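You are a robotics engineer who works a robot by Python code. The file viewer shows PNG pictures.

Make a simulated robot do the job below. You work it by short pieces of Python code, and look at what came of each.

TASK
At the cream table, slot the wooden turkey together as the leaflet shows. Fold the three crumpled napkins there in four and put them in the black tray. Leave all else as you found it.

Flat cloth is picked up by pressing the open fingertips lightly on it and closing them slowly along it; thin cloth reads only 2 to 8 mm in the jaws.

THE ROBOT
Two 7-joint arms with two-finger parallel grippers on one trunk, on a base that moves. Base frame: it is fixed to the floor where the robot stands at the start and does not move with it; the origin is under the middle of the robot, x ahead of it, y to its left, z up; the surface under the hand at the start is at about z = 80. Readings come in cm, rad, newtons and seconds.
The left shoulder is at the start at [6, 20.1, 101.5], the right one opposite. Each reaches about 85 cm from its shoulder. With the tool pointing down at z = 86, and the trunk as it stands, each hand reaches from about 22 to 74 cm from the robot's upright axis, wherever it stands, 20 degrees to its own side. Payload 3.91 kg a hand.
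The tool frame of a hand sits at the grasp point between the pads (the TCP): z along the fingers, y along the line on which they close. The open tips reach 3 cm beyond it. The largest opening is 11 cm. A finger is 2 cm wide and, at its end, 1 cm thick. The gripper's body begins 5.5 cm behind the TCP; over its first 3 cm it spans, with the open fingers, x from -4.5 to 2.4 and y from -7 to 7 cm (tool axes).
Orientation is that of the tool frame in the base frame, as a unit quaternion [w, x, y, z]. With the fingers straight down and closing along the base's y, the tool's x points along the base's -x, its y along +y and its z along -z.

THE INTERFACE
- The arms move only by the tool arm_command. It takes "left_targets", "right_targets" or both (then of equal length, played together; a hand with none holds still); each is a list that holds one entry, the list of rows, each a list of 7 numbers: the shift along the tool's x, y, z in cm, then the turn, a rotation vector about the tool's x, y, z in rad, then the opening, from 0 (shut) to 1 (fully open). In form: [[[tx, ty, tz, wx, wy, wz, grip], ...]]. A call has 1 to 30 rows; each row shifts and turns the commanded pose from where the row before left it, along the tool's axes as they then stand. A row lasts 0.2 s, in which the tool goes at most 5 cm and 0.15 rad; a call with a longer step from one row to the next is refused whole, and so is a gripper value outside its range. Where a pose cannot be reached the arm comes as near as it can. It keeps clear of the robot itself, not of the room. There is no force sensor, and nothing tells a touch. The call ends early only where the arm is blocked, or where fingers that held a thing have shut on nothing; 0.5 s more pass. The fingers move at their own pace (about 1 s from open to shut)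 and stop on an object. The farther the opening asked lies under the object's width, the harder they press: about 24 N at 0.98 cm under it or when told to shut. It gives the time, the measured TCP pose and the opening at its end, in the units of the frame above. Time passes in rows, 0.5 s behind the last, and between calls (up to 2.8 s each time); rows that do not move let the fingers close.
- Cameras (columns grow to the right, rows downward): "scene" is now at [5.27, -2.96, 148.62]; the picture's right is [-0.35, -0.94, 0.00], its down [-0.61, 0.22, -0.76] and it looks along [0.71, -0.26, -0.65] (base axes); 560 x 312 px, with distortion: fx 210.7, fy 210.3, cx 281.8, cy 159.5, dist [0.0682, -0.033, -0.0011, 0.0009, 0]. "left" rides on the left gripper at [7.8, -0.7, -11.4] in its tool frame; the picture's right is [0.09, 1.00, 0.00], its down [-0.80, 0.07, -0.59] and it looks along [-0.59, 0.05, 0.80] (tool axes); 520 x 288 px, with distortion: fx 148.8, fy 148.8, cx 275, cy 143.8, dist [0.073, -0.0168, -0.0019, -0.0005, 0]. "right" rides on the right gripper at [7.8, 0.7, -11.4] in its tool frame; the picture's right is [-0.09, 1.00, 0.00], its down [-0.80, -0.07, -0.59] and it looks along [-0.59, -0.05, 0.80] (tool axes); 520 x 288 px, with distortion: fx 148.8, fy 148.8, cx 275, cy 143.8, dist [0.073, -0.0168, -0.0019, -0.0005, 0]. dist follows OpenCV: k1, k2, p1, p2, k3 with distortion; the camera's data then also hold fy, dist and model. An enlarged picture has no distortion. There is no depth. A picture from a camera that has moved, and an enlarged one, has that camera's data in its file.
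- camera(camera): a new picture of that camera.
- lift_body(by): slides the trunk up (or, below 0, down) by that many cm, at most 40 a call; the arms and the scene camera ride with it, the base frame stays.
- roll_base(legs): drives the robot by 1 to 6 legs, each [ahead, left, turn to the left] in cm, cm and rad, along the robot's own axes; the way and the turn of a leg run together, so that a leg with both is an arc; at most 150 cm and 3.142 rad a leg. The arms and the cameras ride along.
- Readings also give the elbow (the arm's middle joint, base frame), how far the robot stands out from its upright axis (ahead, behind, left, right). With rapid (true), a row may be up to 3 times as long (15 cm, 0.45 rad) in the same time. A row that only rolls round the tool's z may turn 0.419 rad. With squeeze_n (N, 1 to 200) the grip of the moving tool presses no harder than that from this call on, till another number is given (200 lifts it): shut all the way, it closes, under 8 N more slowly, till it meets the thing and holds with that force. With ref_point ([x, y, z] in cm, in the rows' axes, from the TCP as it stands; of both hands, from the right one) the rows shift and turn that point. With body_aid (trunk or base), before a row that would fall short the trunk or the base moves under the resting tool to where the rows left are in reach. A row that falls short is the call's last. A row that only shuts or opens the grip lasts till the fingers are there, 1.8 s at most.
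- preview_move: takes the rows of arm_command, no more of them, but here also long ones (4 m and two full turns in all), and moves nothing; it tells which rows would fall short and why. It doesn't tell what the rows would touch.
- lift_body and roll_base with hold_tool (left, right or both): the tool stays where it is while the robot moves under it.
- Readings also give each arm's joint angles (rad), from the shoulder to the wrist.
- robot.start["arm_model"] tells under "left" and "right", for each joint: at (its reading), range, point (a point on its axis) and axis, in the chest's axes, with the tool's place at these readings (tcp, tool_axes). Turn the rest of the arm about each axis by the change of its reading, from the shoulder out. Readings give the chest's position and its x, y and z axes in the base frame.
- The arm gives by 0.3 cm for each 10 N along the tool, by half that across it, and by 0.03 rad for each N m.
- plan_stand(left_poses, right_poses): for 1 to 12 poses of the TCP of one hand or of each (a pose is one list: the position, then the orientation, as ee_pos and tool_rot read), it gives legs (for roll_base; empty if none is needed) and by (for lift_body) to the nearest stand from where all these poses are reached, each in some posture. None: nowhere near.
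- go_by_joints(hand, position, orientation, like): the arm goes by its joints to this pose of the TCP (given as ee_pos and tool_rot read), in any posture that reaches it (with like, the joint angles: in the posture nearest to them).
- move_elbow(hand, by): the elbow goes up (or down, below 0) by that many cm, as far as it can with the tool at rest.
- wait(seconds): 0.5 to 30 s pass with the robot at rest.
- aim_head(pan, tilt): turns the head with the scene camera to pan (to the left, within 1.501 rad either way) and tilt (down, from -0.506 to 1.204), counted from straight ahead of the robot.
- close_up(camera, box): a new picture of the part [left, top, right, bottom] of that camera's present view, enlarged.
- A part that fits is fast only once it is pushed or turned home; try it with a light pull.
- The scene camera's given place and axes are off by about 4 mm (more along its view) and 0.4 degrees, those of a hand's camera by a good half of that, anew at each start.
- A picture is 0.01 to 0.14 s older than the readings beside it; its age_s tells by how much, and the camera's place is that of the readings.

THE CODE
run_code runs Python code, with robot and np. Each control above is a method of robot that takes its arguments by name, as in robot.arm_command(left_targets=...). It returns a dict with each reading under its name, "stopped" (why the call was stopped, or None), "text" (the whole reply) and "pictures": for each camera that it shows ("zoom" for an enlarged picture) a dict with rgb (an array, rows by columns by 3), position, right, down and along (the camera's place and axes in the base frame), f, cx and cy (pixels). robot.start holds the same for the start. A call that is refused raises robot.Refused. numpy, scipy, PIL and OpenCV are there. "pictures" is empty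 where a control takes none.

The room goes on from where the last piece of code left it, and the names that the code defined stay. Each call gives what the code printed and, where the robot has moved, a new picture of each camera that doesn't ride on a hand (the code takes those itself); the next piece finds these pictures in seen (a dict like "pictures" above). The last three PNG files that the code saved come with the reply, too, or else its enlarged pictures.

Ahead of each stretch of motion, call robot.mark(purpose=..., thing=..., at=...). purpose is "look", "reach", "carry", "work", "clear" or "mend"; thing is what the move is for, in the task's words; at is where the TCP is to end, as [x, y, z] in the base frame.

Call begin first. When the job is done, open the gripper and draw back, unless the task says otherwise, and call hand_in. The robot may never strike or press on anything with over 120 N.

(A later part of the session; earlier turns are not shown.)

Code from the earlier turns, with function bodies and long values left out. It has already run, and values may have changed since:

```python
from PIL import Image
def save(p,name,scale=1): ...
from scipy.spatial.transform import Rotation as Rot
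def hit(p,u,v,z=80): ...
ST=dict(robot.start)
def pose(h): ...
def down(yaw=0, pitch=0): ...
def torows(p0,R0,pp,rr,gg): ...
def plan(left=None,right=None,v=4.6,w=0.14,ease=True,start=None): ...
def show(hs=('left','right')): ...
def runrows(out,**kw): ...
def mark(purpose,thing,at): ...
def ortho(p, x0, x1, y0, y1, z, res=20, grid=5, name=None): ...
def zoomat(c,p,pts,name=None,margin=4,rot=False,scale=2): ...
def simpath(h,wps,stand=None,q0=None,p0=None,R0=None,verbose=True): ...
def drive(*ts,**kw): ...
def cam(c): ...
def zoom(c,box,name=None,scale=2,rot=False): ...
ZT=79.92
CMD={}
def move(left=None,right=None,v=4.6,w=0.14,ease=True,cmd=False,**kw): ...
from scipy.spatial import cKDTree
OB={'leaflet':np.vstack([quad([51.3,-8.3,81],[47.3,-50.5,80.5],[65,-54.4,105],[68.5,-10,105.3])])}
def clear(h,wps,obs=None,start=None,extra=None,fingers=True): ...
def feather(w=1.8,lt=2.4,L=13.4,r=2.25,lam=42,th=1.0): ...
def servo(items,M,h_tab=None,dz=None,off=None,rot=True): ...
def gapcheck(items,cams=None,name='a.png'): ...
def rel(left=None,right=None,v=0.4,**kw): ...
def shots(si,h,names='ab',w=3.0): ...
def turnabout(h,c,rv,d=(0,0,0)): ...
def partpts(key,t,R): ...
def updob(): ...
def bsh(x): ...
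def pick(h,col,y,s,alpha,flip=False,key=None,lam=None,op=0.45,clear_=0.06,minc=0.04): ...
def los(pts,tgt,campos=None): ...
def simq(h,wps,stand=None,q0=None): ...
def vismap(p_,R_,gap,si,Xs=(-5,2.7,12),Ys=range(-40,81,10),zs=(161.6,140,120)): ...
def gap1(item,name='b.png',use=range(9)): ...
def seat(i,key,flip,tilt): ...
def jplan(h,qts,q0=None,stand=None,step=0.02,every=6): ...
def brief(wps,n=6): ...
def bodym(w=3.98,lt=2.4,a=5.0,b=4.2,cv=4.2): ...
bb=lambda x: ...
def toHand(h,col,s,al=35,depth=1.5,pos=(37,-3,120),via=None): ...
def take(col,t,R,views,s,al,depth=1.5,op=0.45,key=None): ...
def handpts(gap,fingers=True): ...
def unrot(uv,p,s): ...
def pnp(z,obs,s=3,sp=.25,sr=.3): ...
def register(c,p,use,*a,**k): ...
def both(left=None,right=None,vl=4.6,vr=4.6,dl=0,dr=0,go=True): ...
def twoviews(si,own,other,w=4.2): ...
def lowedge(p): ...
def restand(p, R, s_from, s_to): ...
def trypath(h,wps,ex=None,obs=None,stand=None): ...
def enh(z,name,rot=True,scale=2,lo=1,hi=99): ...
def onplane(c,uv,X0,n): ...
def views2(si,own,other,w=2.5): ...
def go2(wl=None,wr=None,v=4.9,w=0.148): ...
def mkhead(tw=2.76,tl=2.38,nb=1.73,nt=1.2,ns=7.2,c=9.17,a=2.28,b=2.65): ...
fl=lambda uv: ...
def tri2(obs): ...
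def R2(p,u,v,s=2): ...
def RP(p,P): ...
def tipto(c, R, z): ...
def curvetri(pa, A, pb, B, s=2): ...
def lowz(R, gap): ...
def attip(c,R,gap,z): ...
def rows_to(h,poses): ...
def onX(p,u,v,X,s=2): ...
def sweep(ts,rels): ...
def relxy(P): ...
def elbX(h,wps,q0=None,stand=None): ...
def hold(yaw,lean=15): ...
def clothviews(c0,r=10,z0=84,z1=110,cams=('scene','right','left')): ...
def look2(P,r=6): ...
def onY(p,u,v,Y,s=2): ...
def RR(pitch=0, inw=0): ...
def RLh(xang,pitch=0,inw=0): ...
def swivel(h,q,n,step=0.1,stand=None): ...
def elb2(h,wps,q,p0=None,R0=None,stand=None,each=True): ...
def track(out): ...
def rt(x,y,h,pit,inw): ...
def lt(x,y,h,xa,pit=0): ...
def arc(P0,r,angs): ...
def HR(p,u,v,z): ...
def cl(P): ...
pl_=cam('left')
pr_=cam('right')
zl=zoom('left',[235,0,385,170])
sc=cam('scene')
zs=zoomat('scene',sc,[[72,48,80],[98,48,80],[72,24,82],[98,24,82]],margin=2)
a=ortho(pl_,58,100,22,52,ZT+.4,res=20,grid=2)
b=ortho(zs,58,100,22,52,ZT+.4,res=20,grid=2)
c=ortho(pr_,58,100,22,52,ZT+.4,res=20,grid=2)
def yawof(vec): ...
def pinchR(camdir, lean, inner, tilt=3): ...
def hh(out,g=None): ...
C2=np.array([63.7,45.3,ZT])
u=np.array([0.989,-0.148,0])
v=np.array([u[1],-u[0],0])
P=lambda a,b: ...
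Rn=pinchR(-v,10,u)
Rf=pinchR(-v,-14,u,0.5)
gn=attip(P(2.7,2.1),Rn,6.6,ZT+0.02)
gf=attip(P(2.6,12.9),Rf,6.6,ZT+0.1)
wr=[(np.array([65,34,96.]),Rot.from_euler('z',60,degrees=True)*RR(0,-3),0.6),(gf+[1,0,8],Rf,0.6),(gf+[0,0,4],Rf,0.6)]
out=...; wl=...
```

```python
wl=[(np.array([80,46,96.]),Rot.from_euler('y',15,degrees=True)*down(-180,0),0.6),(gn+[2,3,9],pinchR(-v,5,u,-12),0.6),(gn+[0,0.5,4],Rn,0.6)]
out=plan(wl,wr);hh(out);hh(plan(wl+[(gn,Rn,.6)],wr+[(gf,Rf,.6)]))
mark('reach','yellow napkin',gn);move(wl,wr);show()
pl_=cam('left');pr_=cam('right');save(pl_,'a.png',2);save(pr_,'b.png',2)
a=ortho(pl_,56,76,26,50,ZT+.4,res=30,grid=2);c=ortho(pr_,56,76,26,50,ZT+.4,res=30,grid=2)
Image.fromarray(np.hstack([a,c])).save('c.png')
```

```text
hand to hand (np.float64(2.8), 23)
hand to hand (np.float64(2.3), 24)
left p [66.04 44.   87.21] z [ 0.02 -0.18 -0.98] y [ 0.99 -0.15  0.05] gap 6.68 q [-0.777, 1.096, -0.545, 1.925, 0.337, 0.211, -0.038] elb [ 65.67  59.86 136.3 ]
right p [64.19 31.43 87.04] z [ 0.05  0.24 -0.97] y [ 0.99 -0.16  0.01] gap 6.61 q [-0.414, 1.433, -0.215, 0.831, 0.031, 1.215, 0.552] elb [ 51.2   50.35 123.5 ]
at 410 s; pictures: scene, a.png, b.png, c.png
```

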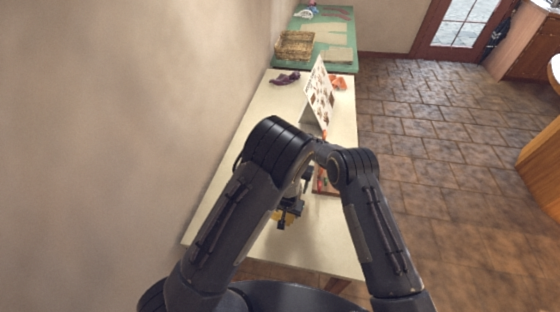

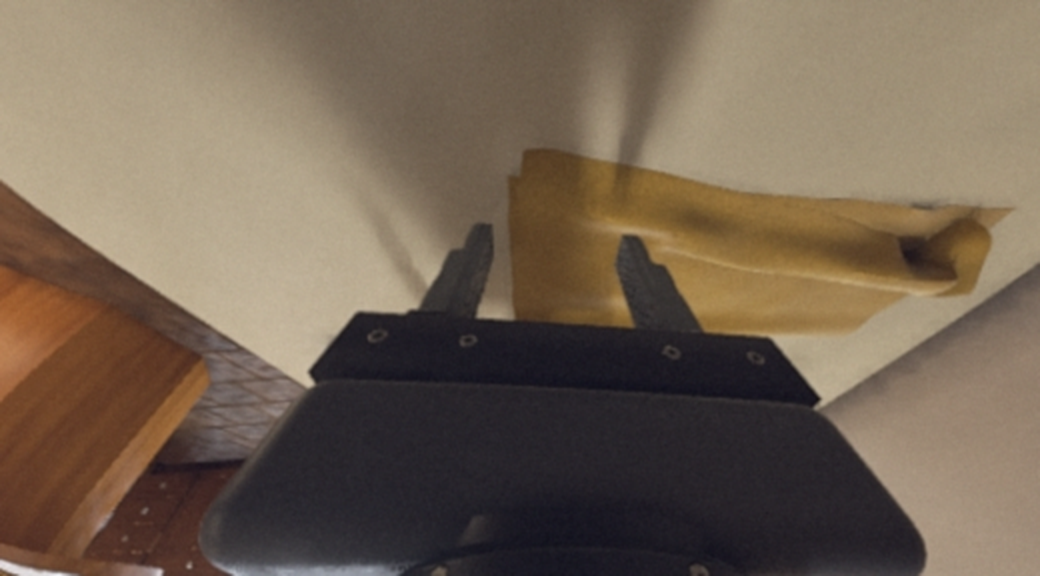

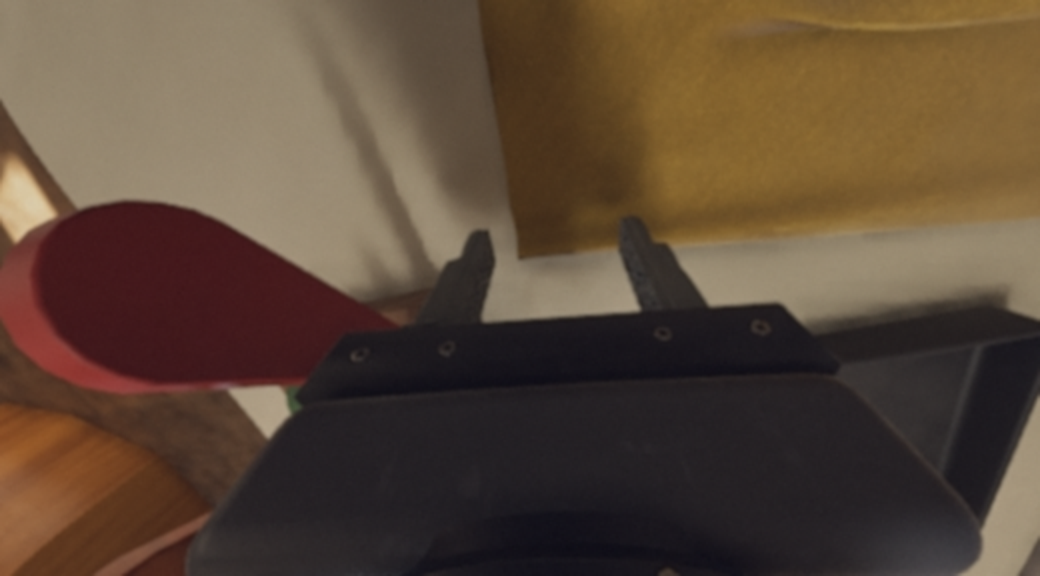

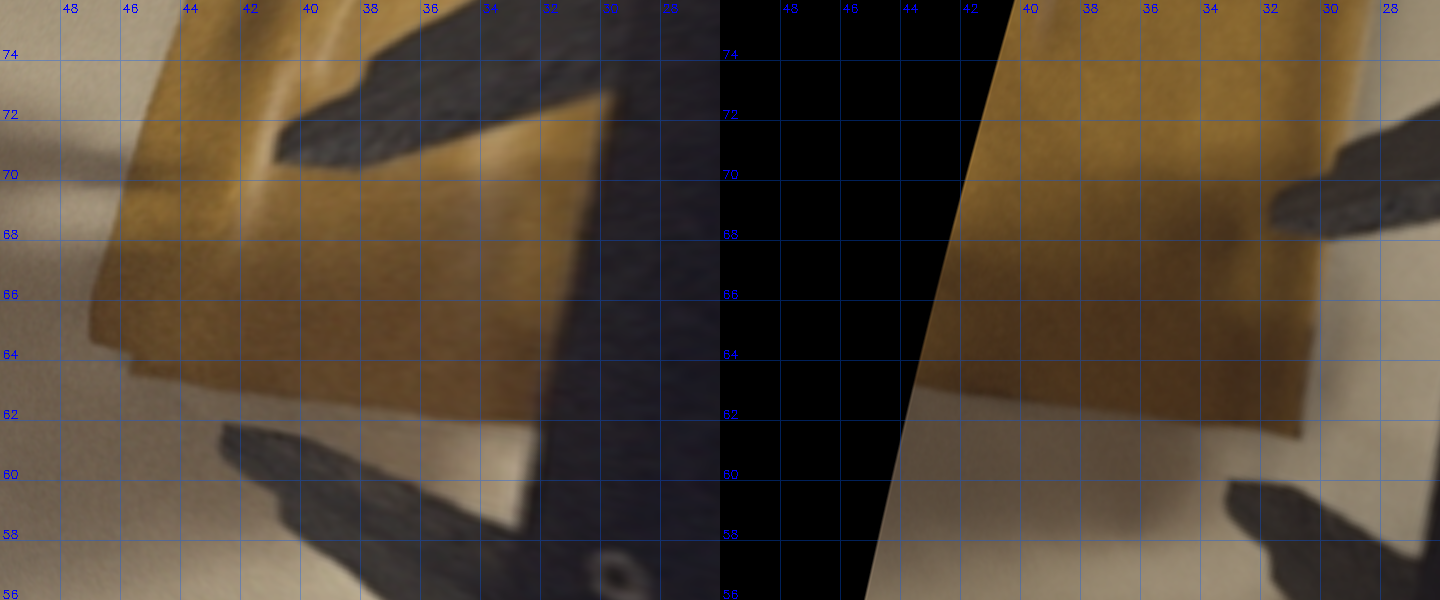

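```python
gn=attip(P(2.35,2.0),Rn,6.6,ZT+0.0);gf=attip(P(2.65,12.8),Rf,6.6,ZT+0.08)
move([(gn+[0,0,1],Rn,0.6),(gn,Rn,0.6)],[(gf+[0,0,1],Rf,0.6),(gf,Rf,0.6)],v=1.2);show()
def sweepclose(H_,gap0,n=10,dz=0.0):
    # H_: {hand:(p,R,dir)}; the finger on the dir side stays where it is while the other one sweeps in
    out={}
    for h,(p,R,d) in H_.items():
        ps=[]
        for i in range(1,n+1):
            g_=gap0*(1-i/n);ps.append((p+np.array(d)*(gap0-max(g_,0.6))/2+[0,0,dz*i/n],R,g_/11))
        out[h]=torows(p,R,np.array([a[0] for a in ps]),Rot.concatenate([a[1] for a in ps]),np.array([a[2] for a in ps]))
        out[h]+=[[0.]*6+[0.]];CMD[h]=ps[-1][:2]
    return runrows(out)
mark('work','yellow napkin',gn+3*u);t0=ST['t']
sweepclose({'left':(*pose('left'),u),'right':(*pose('right'),u)},6.6);show();print(ST['t']-t0)
pl_=cam('left');pr_=cam('right');enh(zoom('left',[200,40,360,160]),'a.png');enh(zoom('right',[200,40,360,160]),'b.png')
```

```text
left p [65.6  43.5  83.34] z [ 0.03 -0.18 -0.98] y [ 0.99 -0.15  0.06] gap 6.68 q [-0.724, 1.206, -0.503, 1.862, 0.346, 0.157, -0.031] elb [ 64.75  57.64 133.1 ]
right p [64.32 31.54 83.3 ] z [ 0.04  0.24 -0.97] y [ 0.99 -0.15  0.01] gap 6.61 q [-0.394, 1.517, -0.215, 0.778, 0.024, 1.183, 0.543] elb [ 51.71  49.91 120.7 ]
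left p [68.62 43.08 83.26] z [ 0.03 -0.18 -0.98] y [ 0.99 -0.15  0.06] gap 0.32 q [-0.642, 1.173, -0.499, 1.887, 0.309, 0.124, -0.08] elb [ 67.21  56.39 133.3 ]
right p [67.26 31.1  83.31] z [ 0.04  0.24 -0.97] y [ 0.99 -0.14  0.  ] gap 0.28 q [-0.421, 1.592, -0.208, 0.635, 0.03, 1.258, 0.583] elb [ 53.3   50.24 118.6 ]
3.1999999999999886
at 415 s; pictures: scene, a.png, b.png
```

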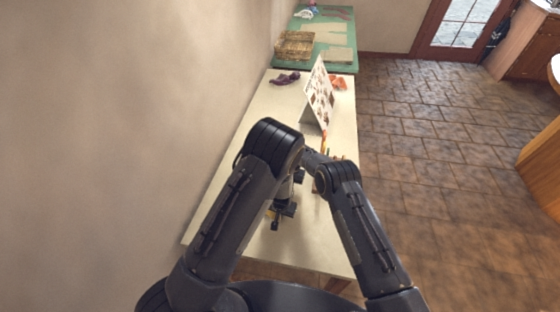

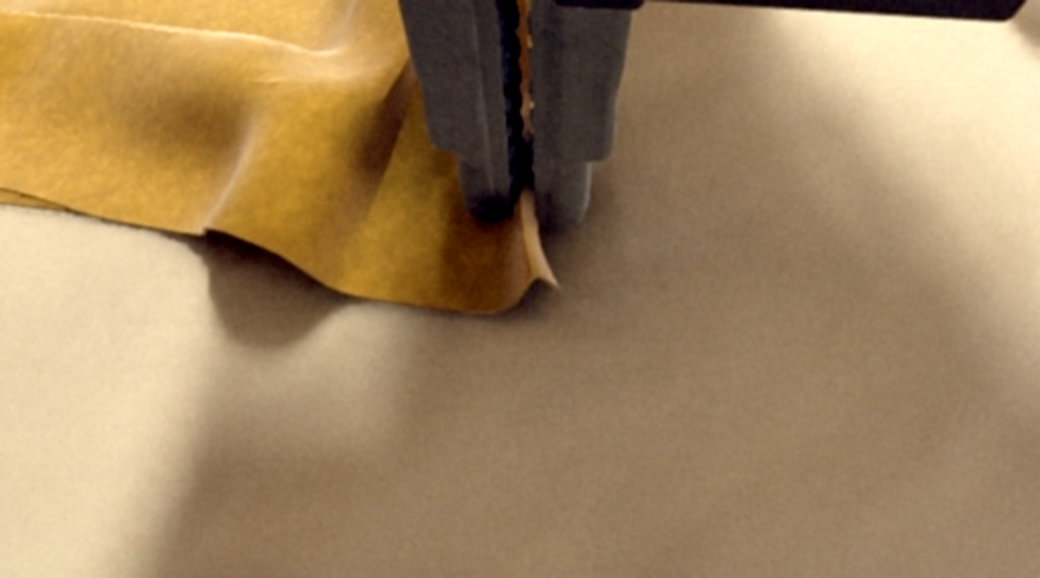

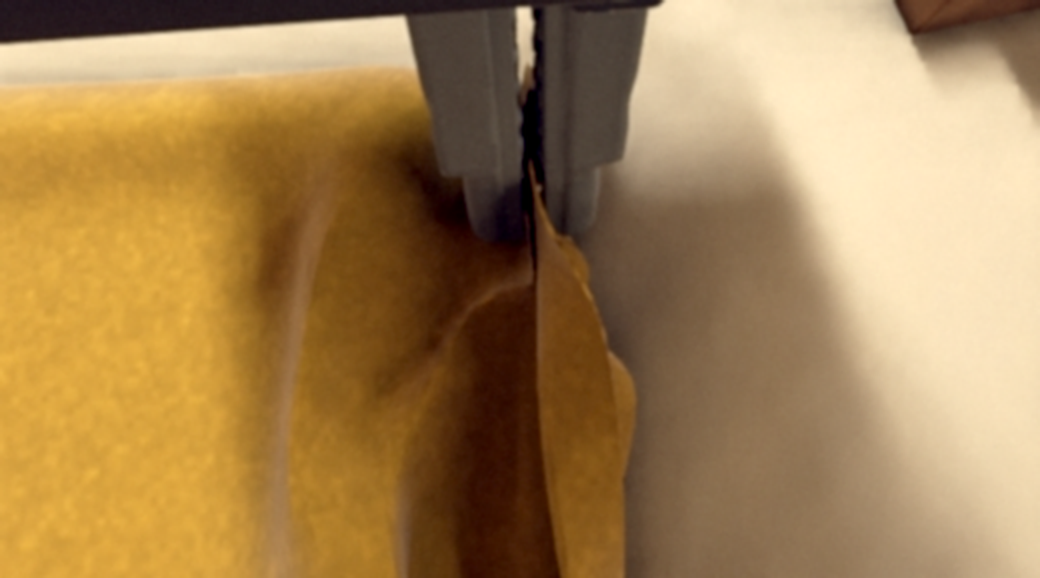

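```python
pl,Rl_=pose('left');pr,Rr_=pose('right');d=np.array([0,0,10.])+3*u+[0,1.5,0]
mark('carry','yellow napkin',pl+d);move([(pl+[0,0,2],Rl_,0),(pl+d,Rl_,0)],[(pr+[0,0,2],Rr_,0),(pr+d,Rr_,0)],v=1.8);show()
pl_=cam('left');pr_=cam('right');enh(zoom('left',[170,0,430,160]),'a.png');enh(zoom('right',[170,0,430,160]),'b.png')
```

```text
left p [71.68 44.18 93.23] z [ 0.03 -0.18 -0.98] y [ 0.99 -0.15  0.06] gap 0.32 q [-0.768, 0.876, -0.649, 2.019, 0.232, 0.305, -0.099] elb [ 70.64  62.77 141.1 ]
right p [70.25 32.18 93.23] z [ 0.04  0.24 -0.97] y [ 0.99 -0.15  0.  ] gap 0.28 q [-0.522, 1.426, -0.195, 0.695, 0.038, 1.379, 0.654] elb [ 54.07  52.06 124.9 ]
at 417 s; pictures: scene, a.png, b.png
```

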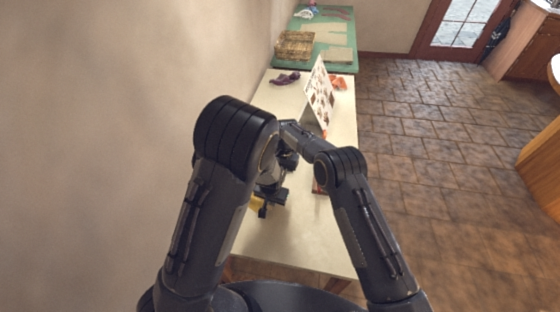

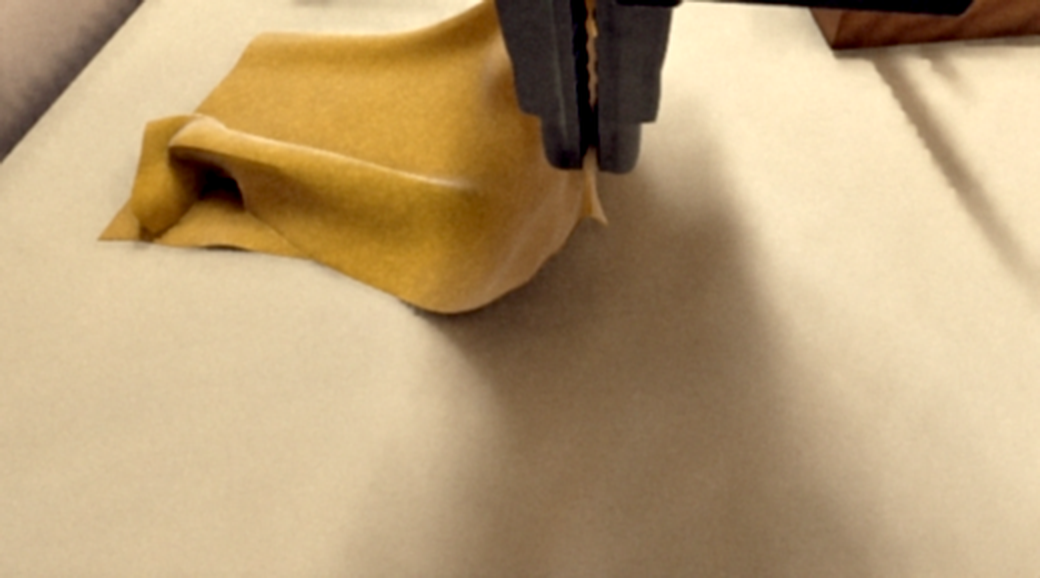

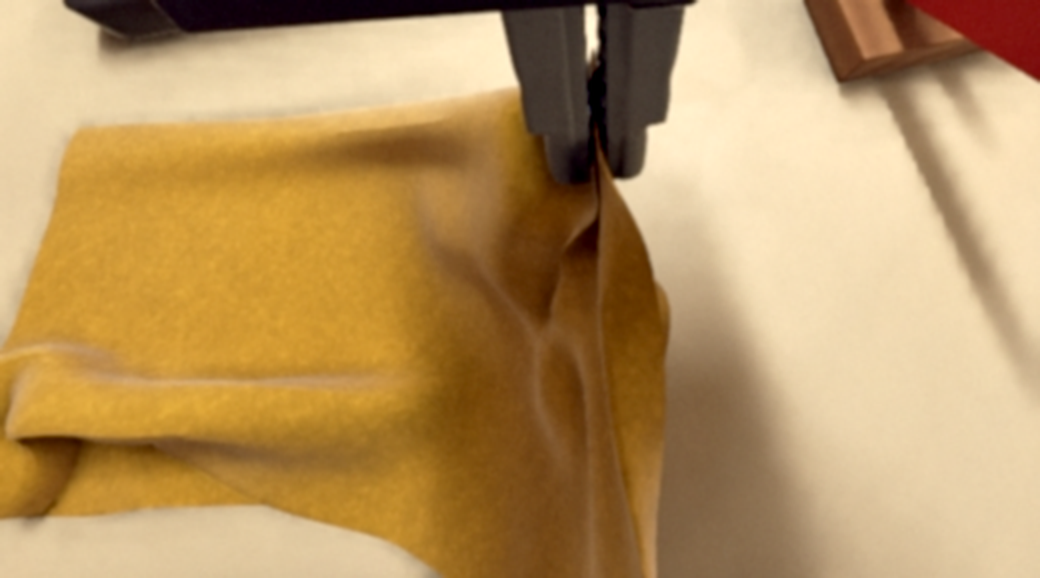

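```python
pl,Rl_=pose('left');pr,Rr_=pose('right')
tl0,tr0=pl+Rl_.apply([0,0,3]),pr+Rr_.apply([0,0,3]);PAIR=dict(c=(tl0+tr0)/2,Rl=Rl_,Rr=Rr_,dl=(tl0-tr0)/2);print(PAIR['c'],PAIR['dl'],yawof(PAIR['dl']))
def pair(c,yaw,pitch=0,half=None):
    # yaw: direction of 'forward' (inner side); left hand on its left; pitch leans the fingers forward
    a0=yawof(PAIR['dl'])-90;D=Rot.from_euler('z',yaw,degrees=True)*Rot.from_euler('y',-pitch,degrees=True)*Rot.from_euler('z',-a0,degrees=True)
    d=D.apply(PAIR['dl']*[1,1,0]);d=d if half is None else d/np.linalg.norm(d)*half;c=np.array(c,float);o=[]
    for R,s in((PAIR['Rl'],1),(PAIR['Rr'],-1)): Rh=D*R;o.append((c+s*d-Rh.apply([0,0,3]),Rh,0))
    return o
def pairpath(L): W_=[pair(*a) for a in L];return [w[0] for w in W_],[w[1] for w in W_]
wl,wr=pairpath([((75,40,101),-15,3),((77,39,110),-40,8),((80,35,115),-70,15),((82,31,116.5),-88.6,20)])
elb2('left',wl,np.array(ST['left_joint angles']));elb2('right',wr,np.array(ST['right_joint angles']))
out=plan(wl,wr,v=3,w=0.12);hh(out);print(len(out['left']),robot.preview_move(left_targets=[out['left']],right_targets=[out['right']])['text'])
```

```text
[71.07 38.27 90.3 ] [ 0.7   5.37 -0.02] 82.55966864340282
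    left [ 76.  46. 104.] maxX 76 err 0.00 margin 0.58 j6 0.38 [-0.98  0.56 -0.91  2.07  0.01  0.57 -0.18] [ 76.  71. 147.]
    left [ 80.  44. 113.] maxX 83 err 0.00 margin 0.62 j6 0.65 [-1.    0.29 -0.93  1.93 -0.22  0.82 -0.56] [ 83.  76. 148.]
    left [ 85.  38. 118.] maxX 85 err 0.00 margin 0.77 j6 0.83 [-0.67  0.27 -0.76  1.68 -0.08  0.89 -1.35] [ 85.  75. 147.]
    left [ 88.  32. 119.] maxX 86 err 0.00 margin 1.04 j6 0.90 [-0.39  0.38 -0.61  1.45  0.15  0.96 -1.9 ] [ 86.  70. 146.]
    right [ 73.  34. 104.] maxX 54 err 0.00 margin 0.55 j6 1.40 [-0.61  1.25 -0.18  0.74  0.1   1.46  0.84] [ 54.  55. 131.]
    right [ 73.  35. 113.] maxX 52 err 0.00 margin 0.59 j6 1.35 [-0.68  1.01 -0.24  0.91  0.19  1.35  1.22] [ 50.  58. 138.]
    right [ 74.  34. 118.] maxX 51 err 0.00 margin 0.72 j6 1.13 [-0.83  0.9  -0.39  1.03  0.21  1.13  1.72] [ 51.  63. 141.]
    right [ 76.  32. 119.] maxX 54 err 0.00 margin 0.91 j6 1.05 [-0.95  0.95 -0.54  0.99  0.18  1.05  2.08] [ 54.  65. 141.]
hand to hand (np.float64(2.0), 10)
17 every row is in reach
at 417 s; pictures: scene
```

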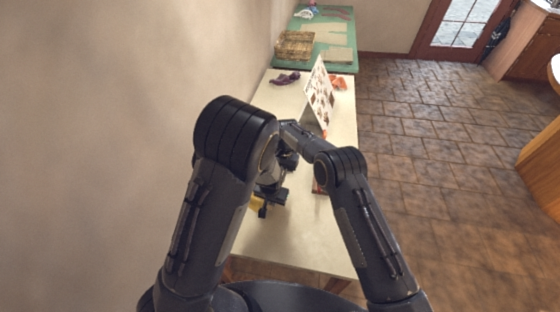

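```python
mark('carry','yellow napkin',wl[-1][0]);move(wl,wr,v=3,w=0.12);show();print(ST['stands out'])
sc=cam('scene');zs=zoomat('scene',sc,[[70,31,82],[94,31,82],[70,31,122],[94,31,122]],margin=2);enh(zs,'c.png',rot=False)
pl_=cam('left');pr_=cam('right');enh(zoom('left',[170,0,430,160]),'a.png');enh(zoom('right',[170,0,430,160]),'b.png')
```

```text
left p [ 87.9   32.46 119.29] z [-0.17 -0.4  -0.9 ] y [ 0.01 -0.92  0.4 ] gap 0.32 q [-0.415, 0.368, -0.63, 1.464, 0.148, 0.948, -1.89] elb [ 86.11  70.64 145.9 ]
right p [ 75.72  31.97 119.29] z [ 0.26 -0.33 -0.91] y [ 0.01 -0.94  0.34] gap 0.28 q [-0.946, 0.934, -0.527, 1.005, 0.169, 1.044, 2.066] elb [ 53.55  65.15 141.  ]
[59.0, 29.0, 40.0, 30.0]
at 422 s; pictures: scene, c.png, a.png, b.png
```

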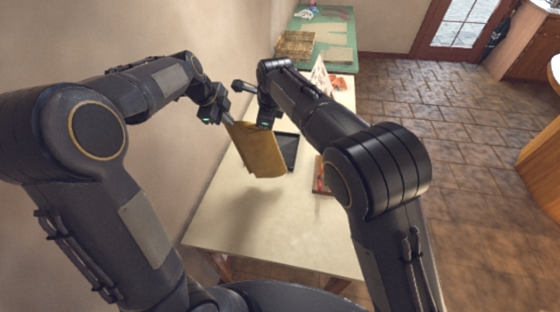

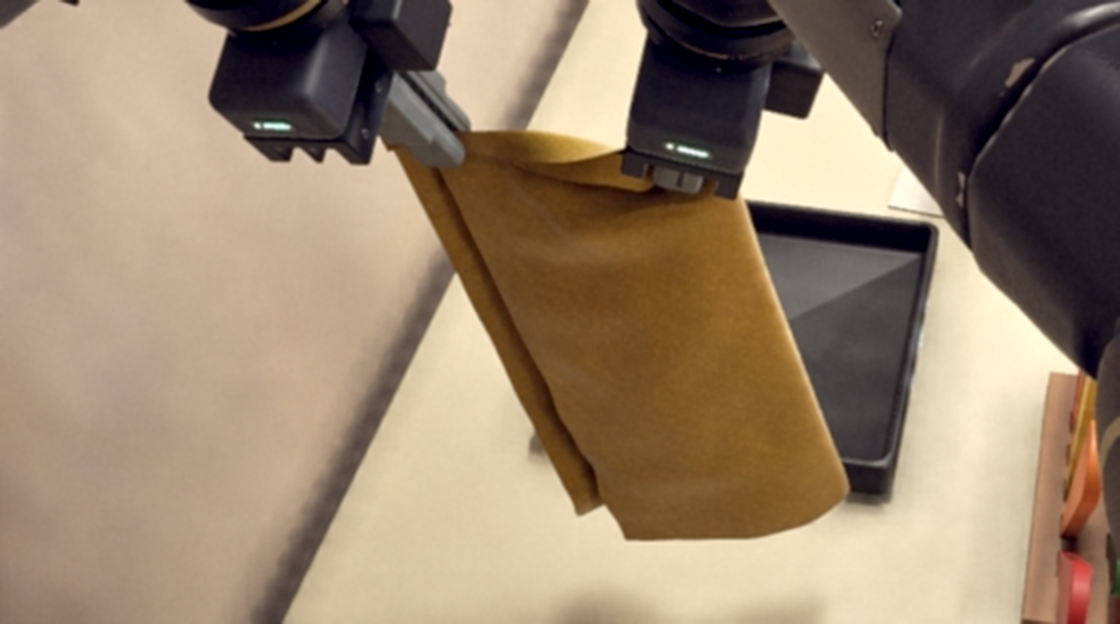

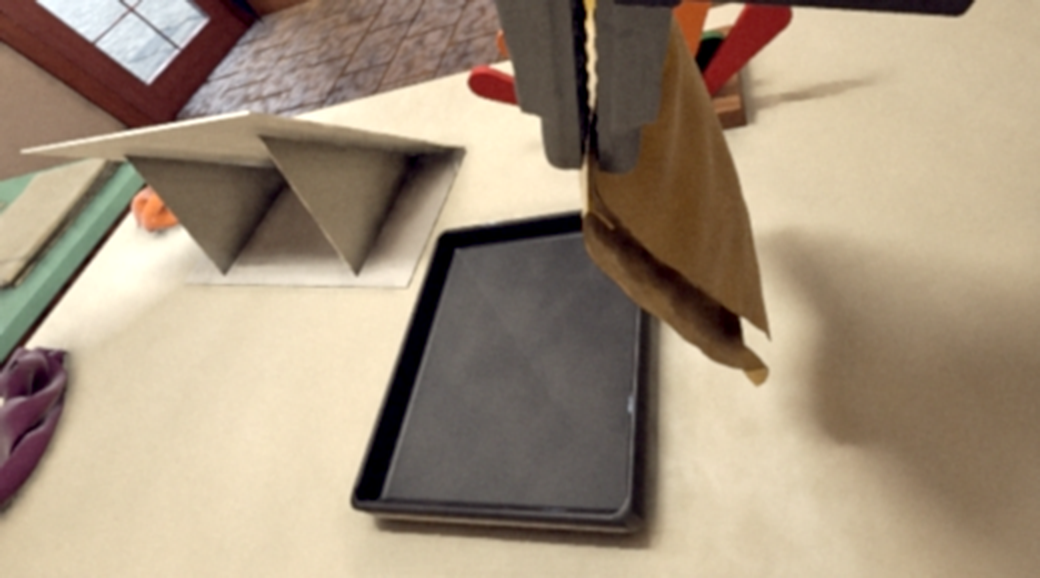

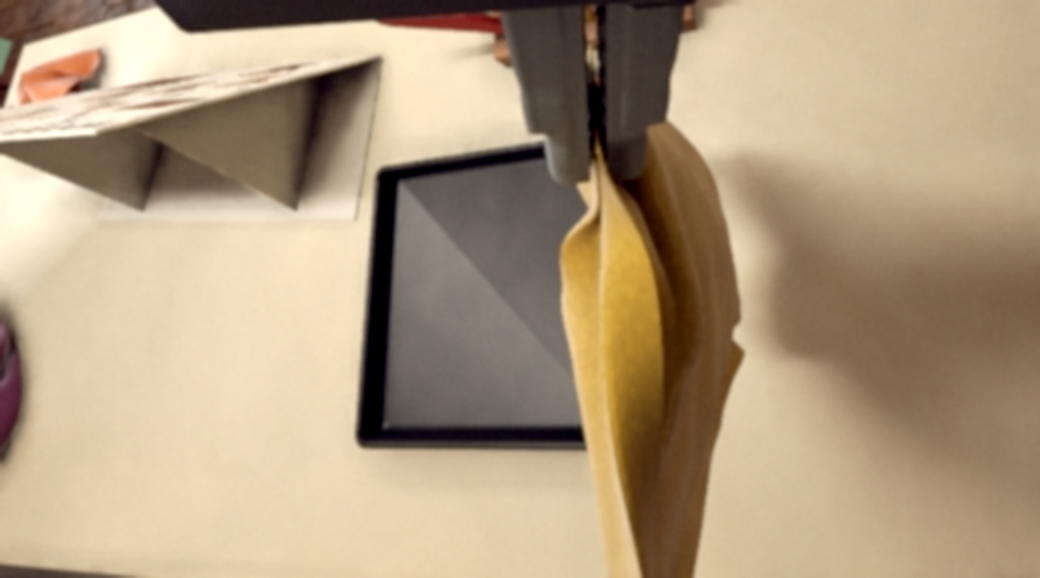

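```python
for uv in((357,445),(380,170),(386,427),(400,181)): print(hit(pr_,0,0,80) if False else '',end='')
zr=zoom('right',[170,0,430,160])
for uv,z in(((357,445),83.3),((378,169),83.3),((386,427),80.4),((400,181),80.4),((580,428),80.4),((580,447),83.3)): print(HR(zr,*uv,z).round(1))
route=[(29,99,-60),(-2,68,-25),(-1,34,-3),(20,13,0)]
sweep(route,[relxy(pose('left')[0]),relxy(pose('right')[0])])
SF=(20,13,0,114.5)
wl,wr=pairpath([((74,22,116),0,15),((73,8,115),0,12),((78,8,106),0,10),((95,8,91),0,25),((89,8,93),0,15),((77,8,83),0,10)])
simpath('left',wl,stand=SF);simpath('right',wr,stand=SF);
```

```text
[91.5 -4.5 83.3]
[67.2 -4.4 83.3]
[90.7 -3.8 80.4]
[68.1 -3.9 80.4]
[90.9 15.4 80.4]
[91.6 16.5 83.3]
[50. 93.] -79 leg 8 [array([87., 43.]), array([75., 41.])]
[40. 97.] -70 leg 12 [array([85., 54.]), array([73., 50.])]
[29. 99.] -60 leg 16 [array([80., 65.]), array([70., 59.])]
[17. 91.] -48 leg 15 [array([74., 68.]), array([65., 60.])]
[ 6. 81.] -37 leg 14 [array([67., 69.]), array([60., 59.])]
[-2. 68.] -25 leg 15 [array([60., 69.]), array([55., 58.])]
[-3. 57.] -18 leg 13 [array([58., 66.]), array([54., 54.])]
[-3. 45.] -10 leg 12 [array([57., 62.]), array([55., 50.])]
[-1. 34.] -3 leg 12 [array([56., 58.]), array([55., 46.])]
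[ 6. 27.] -2 leg 9 [array([62., 52.]), array([62., 40.])]
[13. 20.] -1 leg 9 [array([69., 46.]), array([68., 34.])]
[20. 13.] 0 leg 13 [array([75., 40.]), array([75., 28.])]
left [ 73.1  27.9 118.8] err 0.00 q [-0.68  0.43 -0.62  1.53  0.06  0.97 -1.56] elb [ 37.  35. 146.] wr [ 67.  32. 138.] leaf 40.6 margin 1.04
left [ 72.2  13.9 117.9] err 0.00 q [-0.87  0.63 -0.57  1.42  0.08  1.   -1.28] elb [ 39.  28. 145.] wr [ 67.  18. 137.] leaf 27.3 margin 1.01
left [ 77.3  13.9 108.9] err 0.00 q [-0.69  0.84 -0.5   1.33  0.17  0.89 -1.38] elb [ 45.  26. 141.] wr [ 73.  18. 129.] leaf 25.8 margin 1.05
left [93.6 13.9 93.6] err 0.00 q [-0.39  1.37 -0.44  0.78  0.22  0.6  -1.49] elb [ 57.  24. 125.] wr [ 84.  18. 111.] leaf 26.8 margin 0.69
left [88.1 13.9 95.8] err 0.00 q [-0.44  1.24 -0.43  0.95  0.22  0.74 -1.47] elb [ 55.  24. 130.] wr [ 82.  18. 115.] leaf 30.5 margin 0.76
left [76.3 13.9 85.9] err 0.00 q [-0.48  1.22 -0.36  1.43  0.26  0.37 -1.51] elb [ 54.  23. 131.] wr [ 72.  18. 106.] leaf 27.3 margin 0.84
right [ 73.2  15.8 118.8] err 0.00 q [-0.86  0.68 -0.54  1.33  0.16  1.01  1.89] elb [ 40.  -1. 145.] wr [ 68.  11. 138.] leaf 29.6 margin 0.99
right [ 72.4   1.8 117.8] err 0.00 q [-0.67  0.49 -0.58  1.49  0.15  1.05  1.63] elb [ 39.  -8. 146.] wr [ 68.  -3. 137.] leaf 17.8 margin 0.96
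right [ 77.5   1.8 108.9] err 0.00 q [-0.49  0.73 -0.51  1.39  0.26  0.94  1.51] elb [ 46.  -6. 142.] wr [ 74.  -3. 128.] leaf 15.3 margin 1.00
right [93.8  1.8 93.6] err 0.00 q [-0.19  1.26 -0.38  0.84  0.38  0.66  1.35] elb [ 58.  -5. 126.] wr [ 85.  -3. 112.] leaf 14.9 margin 0.80
right [88.2  1.8 95.8] err 0.00 q [-0.25  1.14 -0.41  1.01  0.36  0.8   1.41] elb [ 56.  -5. 130.] wr [ 83.  -3. 115.] leaf 16.0 margin 0.86
right [76.5  1.8 85.9] err 0.00 q [-0.22  1.1  -0.32  1.49  0.41  0.43  1.27] elb [ 56.  -6. 131.] wr [ 73.  -3. 105.] leaf 7.6 margin 0.94
at 422 s; pictures: 1132_zoom.png
```

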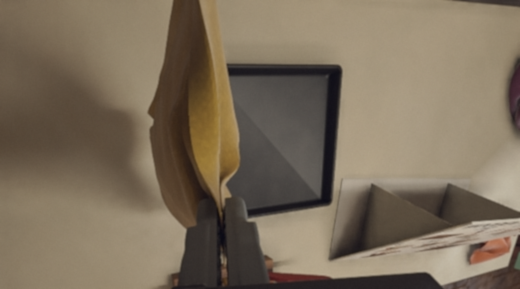

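```python
route=[(29,99,-60),(-1,68,-25),(0,35,-3),(21,15,-3)]
mark('carry','yellow napkin',[76,38,119]);drive(*route);show()
sc=cam('scene');save(sc,'a.png',2)
pl_=cam('left');pr_=cam('right');save(pl_,'b.png',2);save(pr_,'c.png',2)
```

```text
base [21.02 15.67] -2.5 None
left p [ 77.72  40.61 119.41] z [ 0.38 -0.19 -0.9 ] y [ 0.91 -0.06  0.4 ] gap 0.28 q [-0.415, 0.368, -0.63, 1.459, 0.147, 0.956, -1.89] elb [ 39.64  41.38 145.9 ]
right p [ 77.24  28.33 119.38] z [ 0.35  0.23 -0.91] y [ 0.94 -0.06  0.35] gap 0.28 q [-0.951, 0.93, -0.529, 1.011, 0.168, 1.04, 2.068] elb [ 42.65   8.56 141.1 ]
at 432 s; pictures: scene, a.png, b.png, c.png
```

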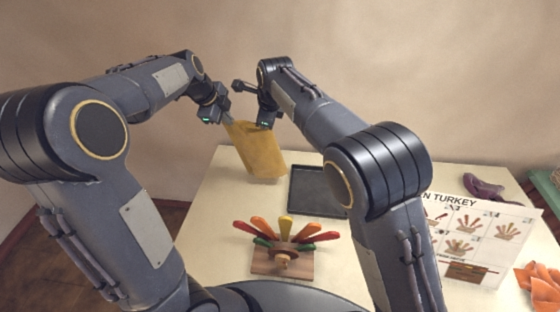

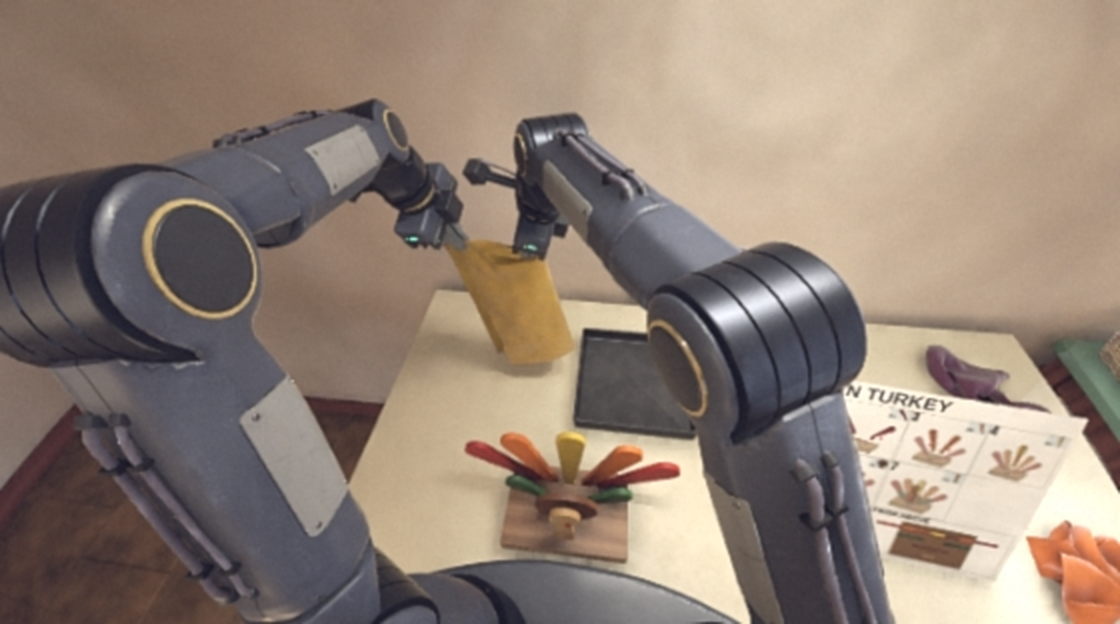

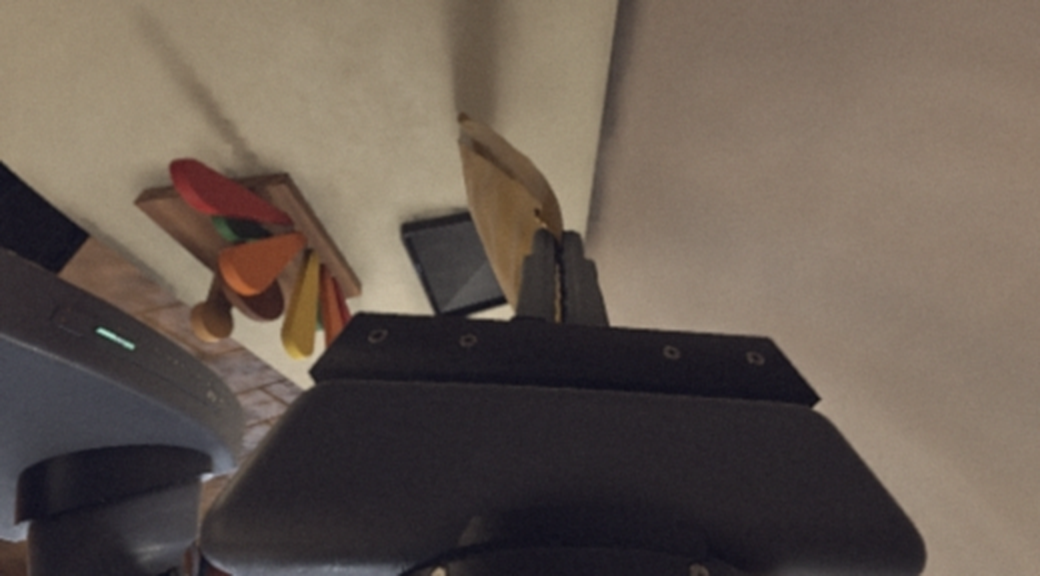

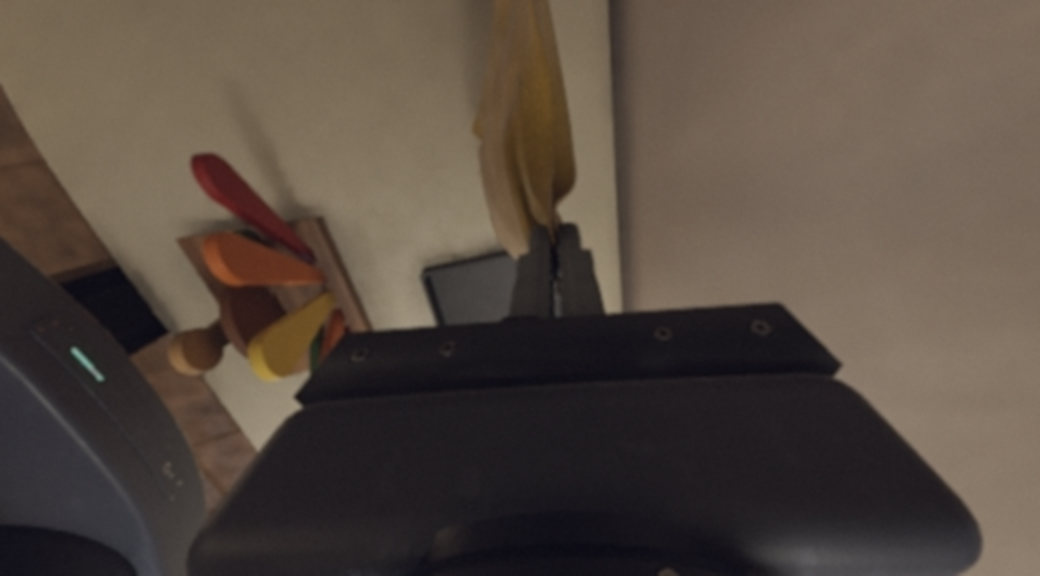

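```python
zs=zoomat('scene',sc,[[64,44,80],[96,44,90],[64,-8,80],[96,-8,84]],margin=2);enh(zs,'a.png',rot=False)
zl=zoom('left',[190,40,320,170]);enh(zl,'b.png',rot=False)
```

```text
at 432 s; pictures: a.png, b.png
```

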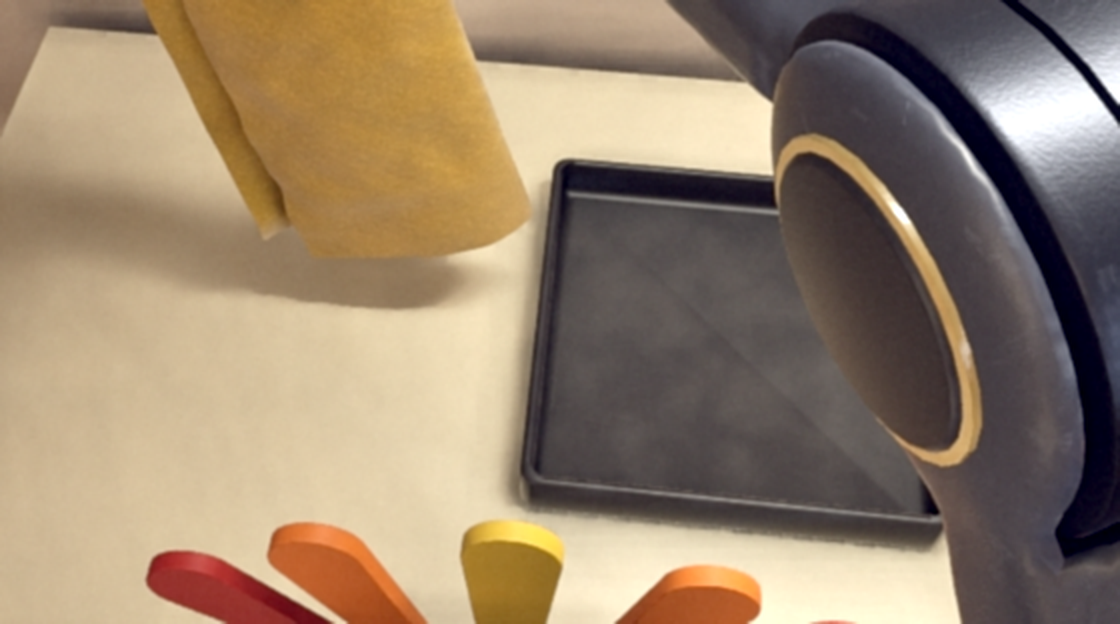

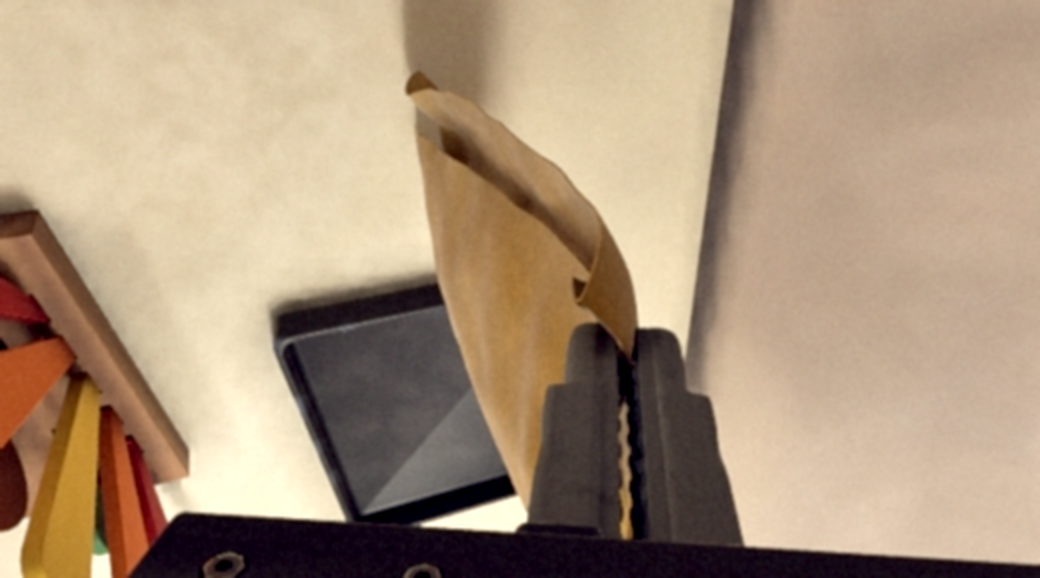

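```python
import inspect
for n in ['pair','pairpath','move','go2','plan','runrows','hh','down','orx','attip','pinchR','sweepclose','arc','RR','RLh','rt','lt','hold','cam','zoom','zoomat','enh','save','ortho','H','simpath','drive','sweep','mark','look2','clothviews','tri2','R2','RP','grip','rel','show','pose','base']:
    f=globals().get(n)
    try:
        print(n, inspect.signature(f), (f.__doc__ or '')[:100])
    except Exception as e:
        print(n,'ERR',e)
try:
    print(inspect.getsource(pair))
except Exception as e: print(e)
print(PAIR)
show()
```

```text
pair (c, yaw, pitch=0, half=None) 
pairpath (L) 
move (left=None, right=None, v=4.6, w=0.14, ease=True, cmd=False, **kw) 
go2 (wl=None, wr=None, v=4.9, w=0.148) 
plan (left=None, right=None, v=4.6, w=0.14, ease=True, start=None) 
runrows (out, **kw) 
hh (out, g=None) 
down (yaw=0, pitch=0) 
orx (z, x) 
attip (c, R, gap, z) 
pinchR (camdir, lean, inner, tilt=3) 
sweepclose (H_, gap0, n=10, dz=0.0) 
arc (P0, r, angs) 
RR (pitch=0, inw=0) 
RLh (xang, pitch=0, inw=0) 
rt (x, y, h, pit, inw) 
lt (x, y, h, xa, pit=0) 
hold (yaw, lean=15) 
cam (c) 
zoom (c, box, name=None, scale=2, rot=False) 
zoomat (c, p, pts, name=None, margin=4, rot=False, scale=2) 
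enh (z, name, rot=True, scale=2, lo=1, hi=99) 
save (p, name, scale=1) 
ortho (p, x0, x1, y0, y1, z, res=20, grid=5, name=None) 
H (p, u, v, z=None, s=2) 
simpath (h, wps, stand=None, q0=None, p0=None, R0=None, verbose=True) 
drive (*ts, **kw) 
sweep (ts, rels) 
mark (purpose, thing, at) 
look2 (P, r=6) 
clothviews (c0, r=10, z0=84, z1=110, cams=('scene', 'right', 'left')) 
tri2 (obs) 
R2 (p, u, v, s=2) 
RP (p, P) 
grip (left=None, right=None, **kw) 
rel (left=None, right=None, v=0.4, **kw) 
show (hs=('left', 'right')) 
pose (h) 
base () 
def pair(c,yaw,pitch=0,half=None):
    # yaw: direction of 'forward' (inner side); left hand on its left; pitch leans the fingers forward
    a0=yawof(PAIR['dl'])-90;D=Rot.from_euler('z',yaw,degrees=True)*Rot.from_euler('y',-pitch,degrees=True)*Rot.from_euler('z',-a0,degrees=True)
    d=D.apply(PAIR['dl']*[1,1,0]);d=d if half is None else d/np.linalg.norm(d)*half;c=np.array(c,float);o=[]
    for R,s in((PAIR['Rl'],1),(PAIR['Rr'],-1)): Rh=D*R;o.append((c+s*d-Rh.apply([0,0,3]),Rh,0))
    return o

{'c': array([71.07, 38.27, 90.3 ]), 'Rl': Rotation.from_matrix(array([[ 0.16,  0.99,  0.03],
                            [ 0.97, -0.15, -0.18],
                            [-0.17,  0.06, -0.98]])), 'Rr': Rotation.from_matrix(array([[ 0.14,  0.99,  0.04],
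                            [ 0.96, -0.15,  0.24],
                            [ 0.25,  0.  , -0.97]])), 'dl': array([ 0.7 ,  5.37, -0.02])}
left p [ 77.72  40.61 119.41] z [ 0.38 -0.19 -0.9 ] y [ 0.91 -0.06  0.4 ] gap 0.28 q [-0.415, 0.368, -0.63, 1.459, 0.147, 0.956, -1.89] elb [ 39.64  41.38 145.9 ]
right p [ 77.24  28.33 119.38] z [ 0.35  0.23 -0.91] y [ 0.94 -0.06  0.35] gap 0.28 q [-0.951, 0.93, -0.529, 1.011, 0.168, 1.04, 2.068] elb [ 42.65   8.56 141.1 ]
at 432 s; pictures: none, as the robot has not moved
```

```python
sc=cam('scene');save(sc,'a.png',2)
pl=cam('left');save(pl,'b.png',2)
pr=cam('right');save(pr,'c.png',2)
```

```text
at 432 s; pictures: a.png, b.png, c.png
```

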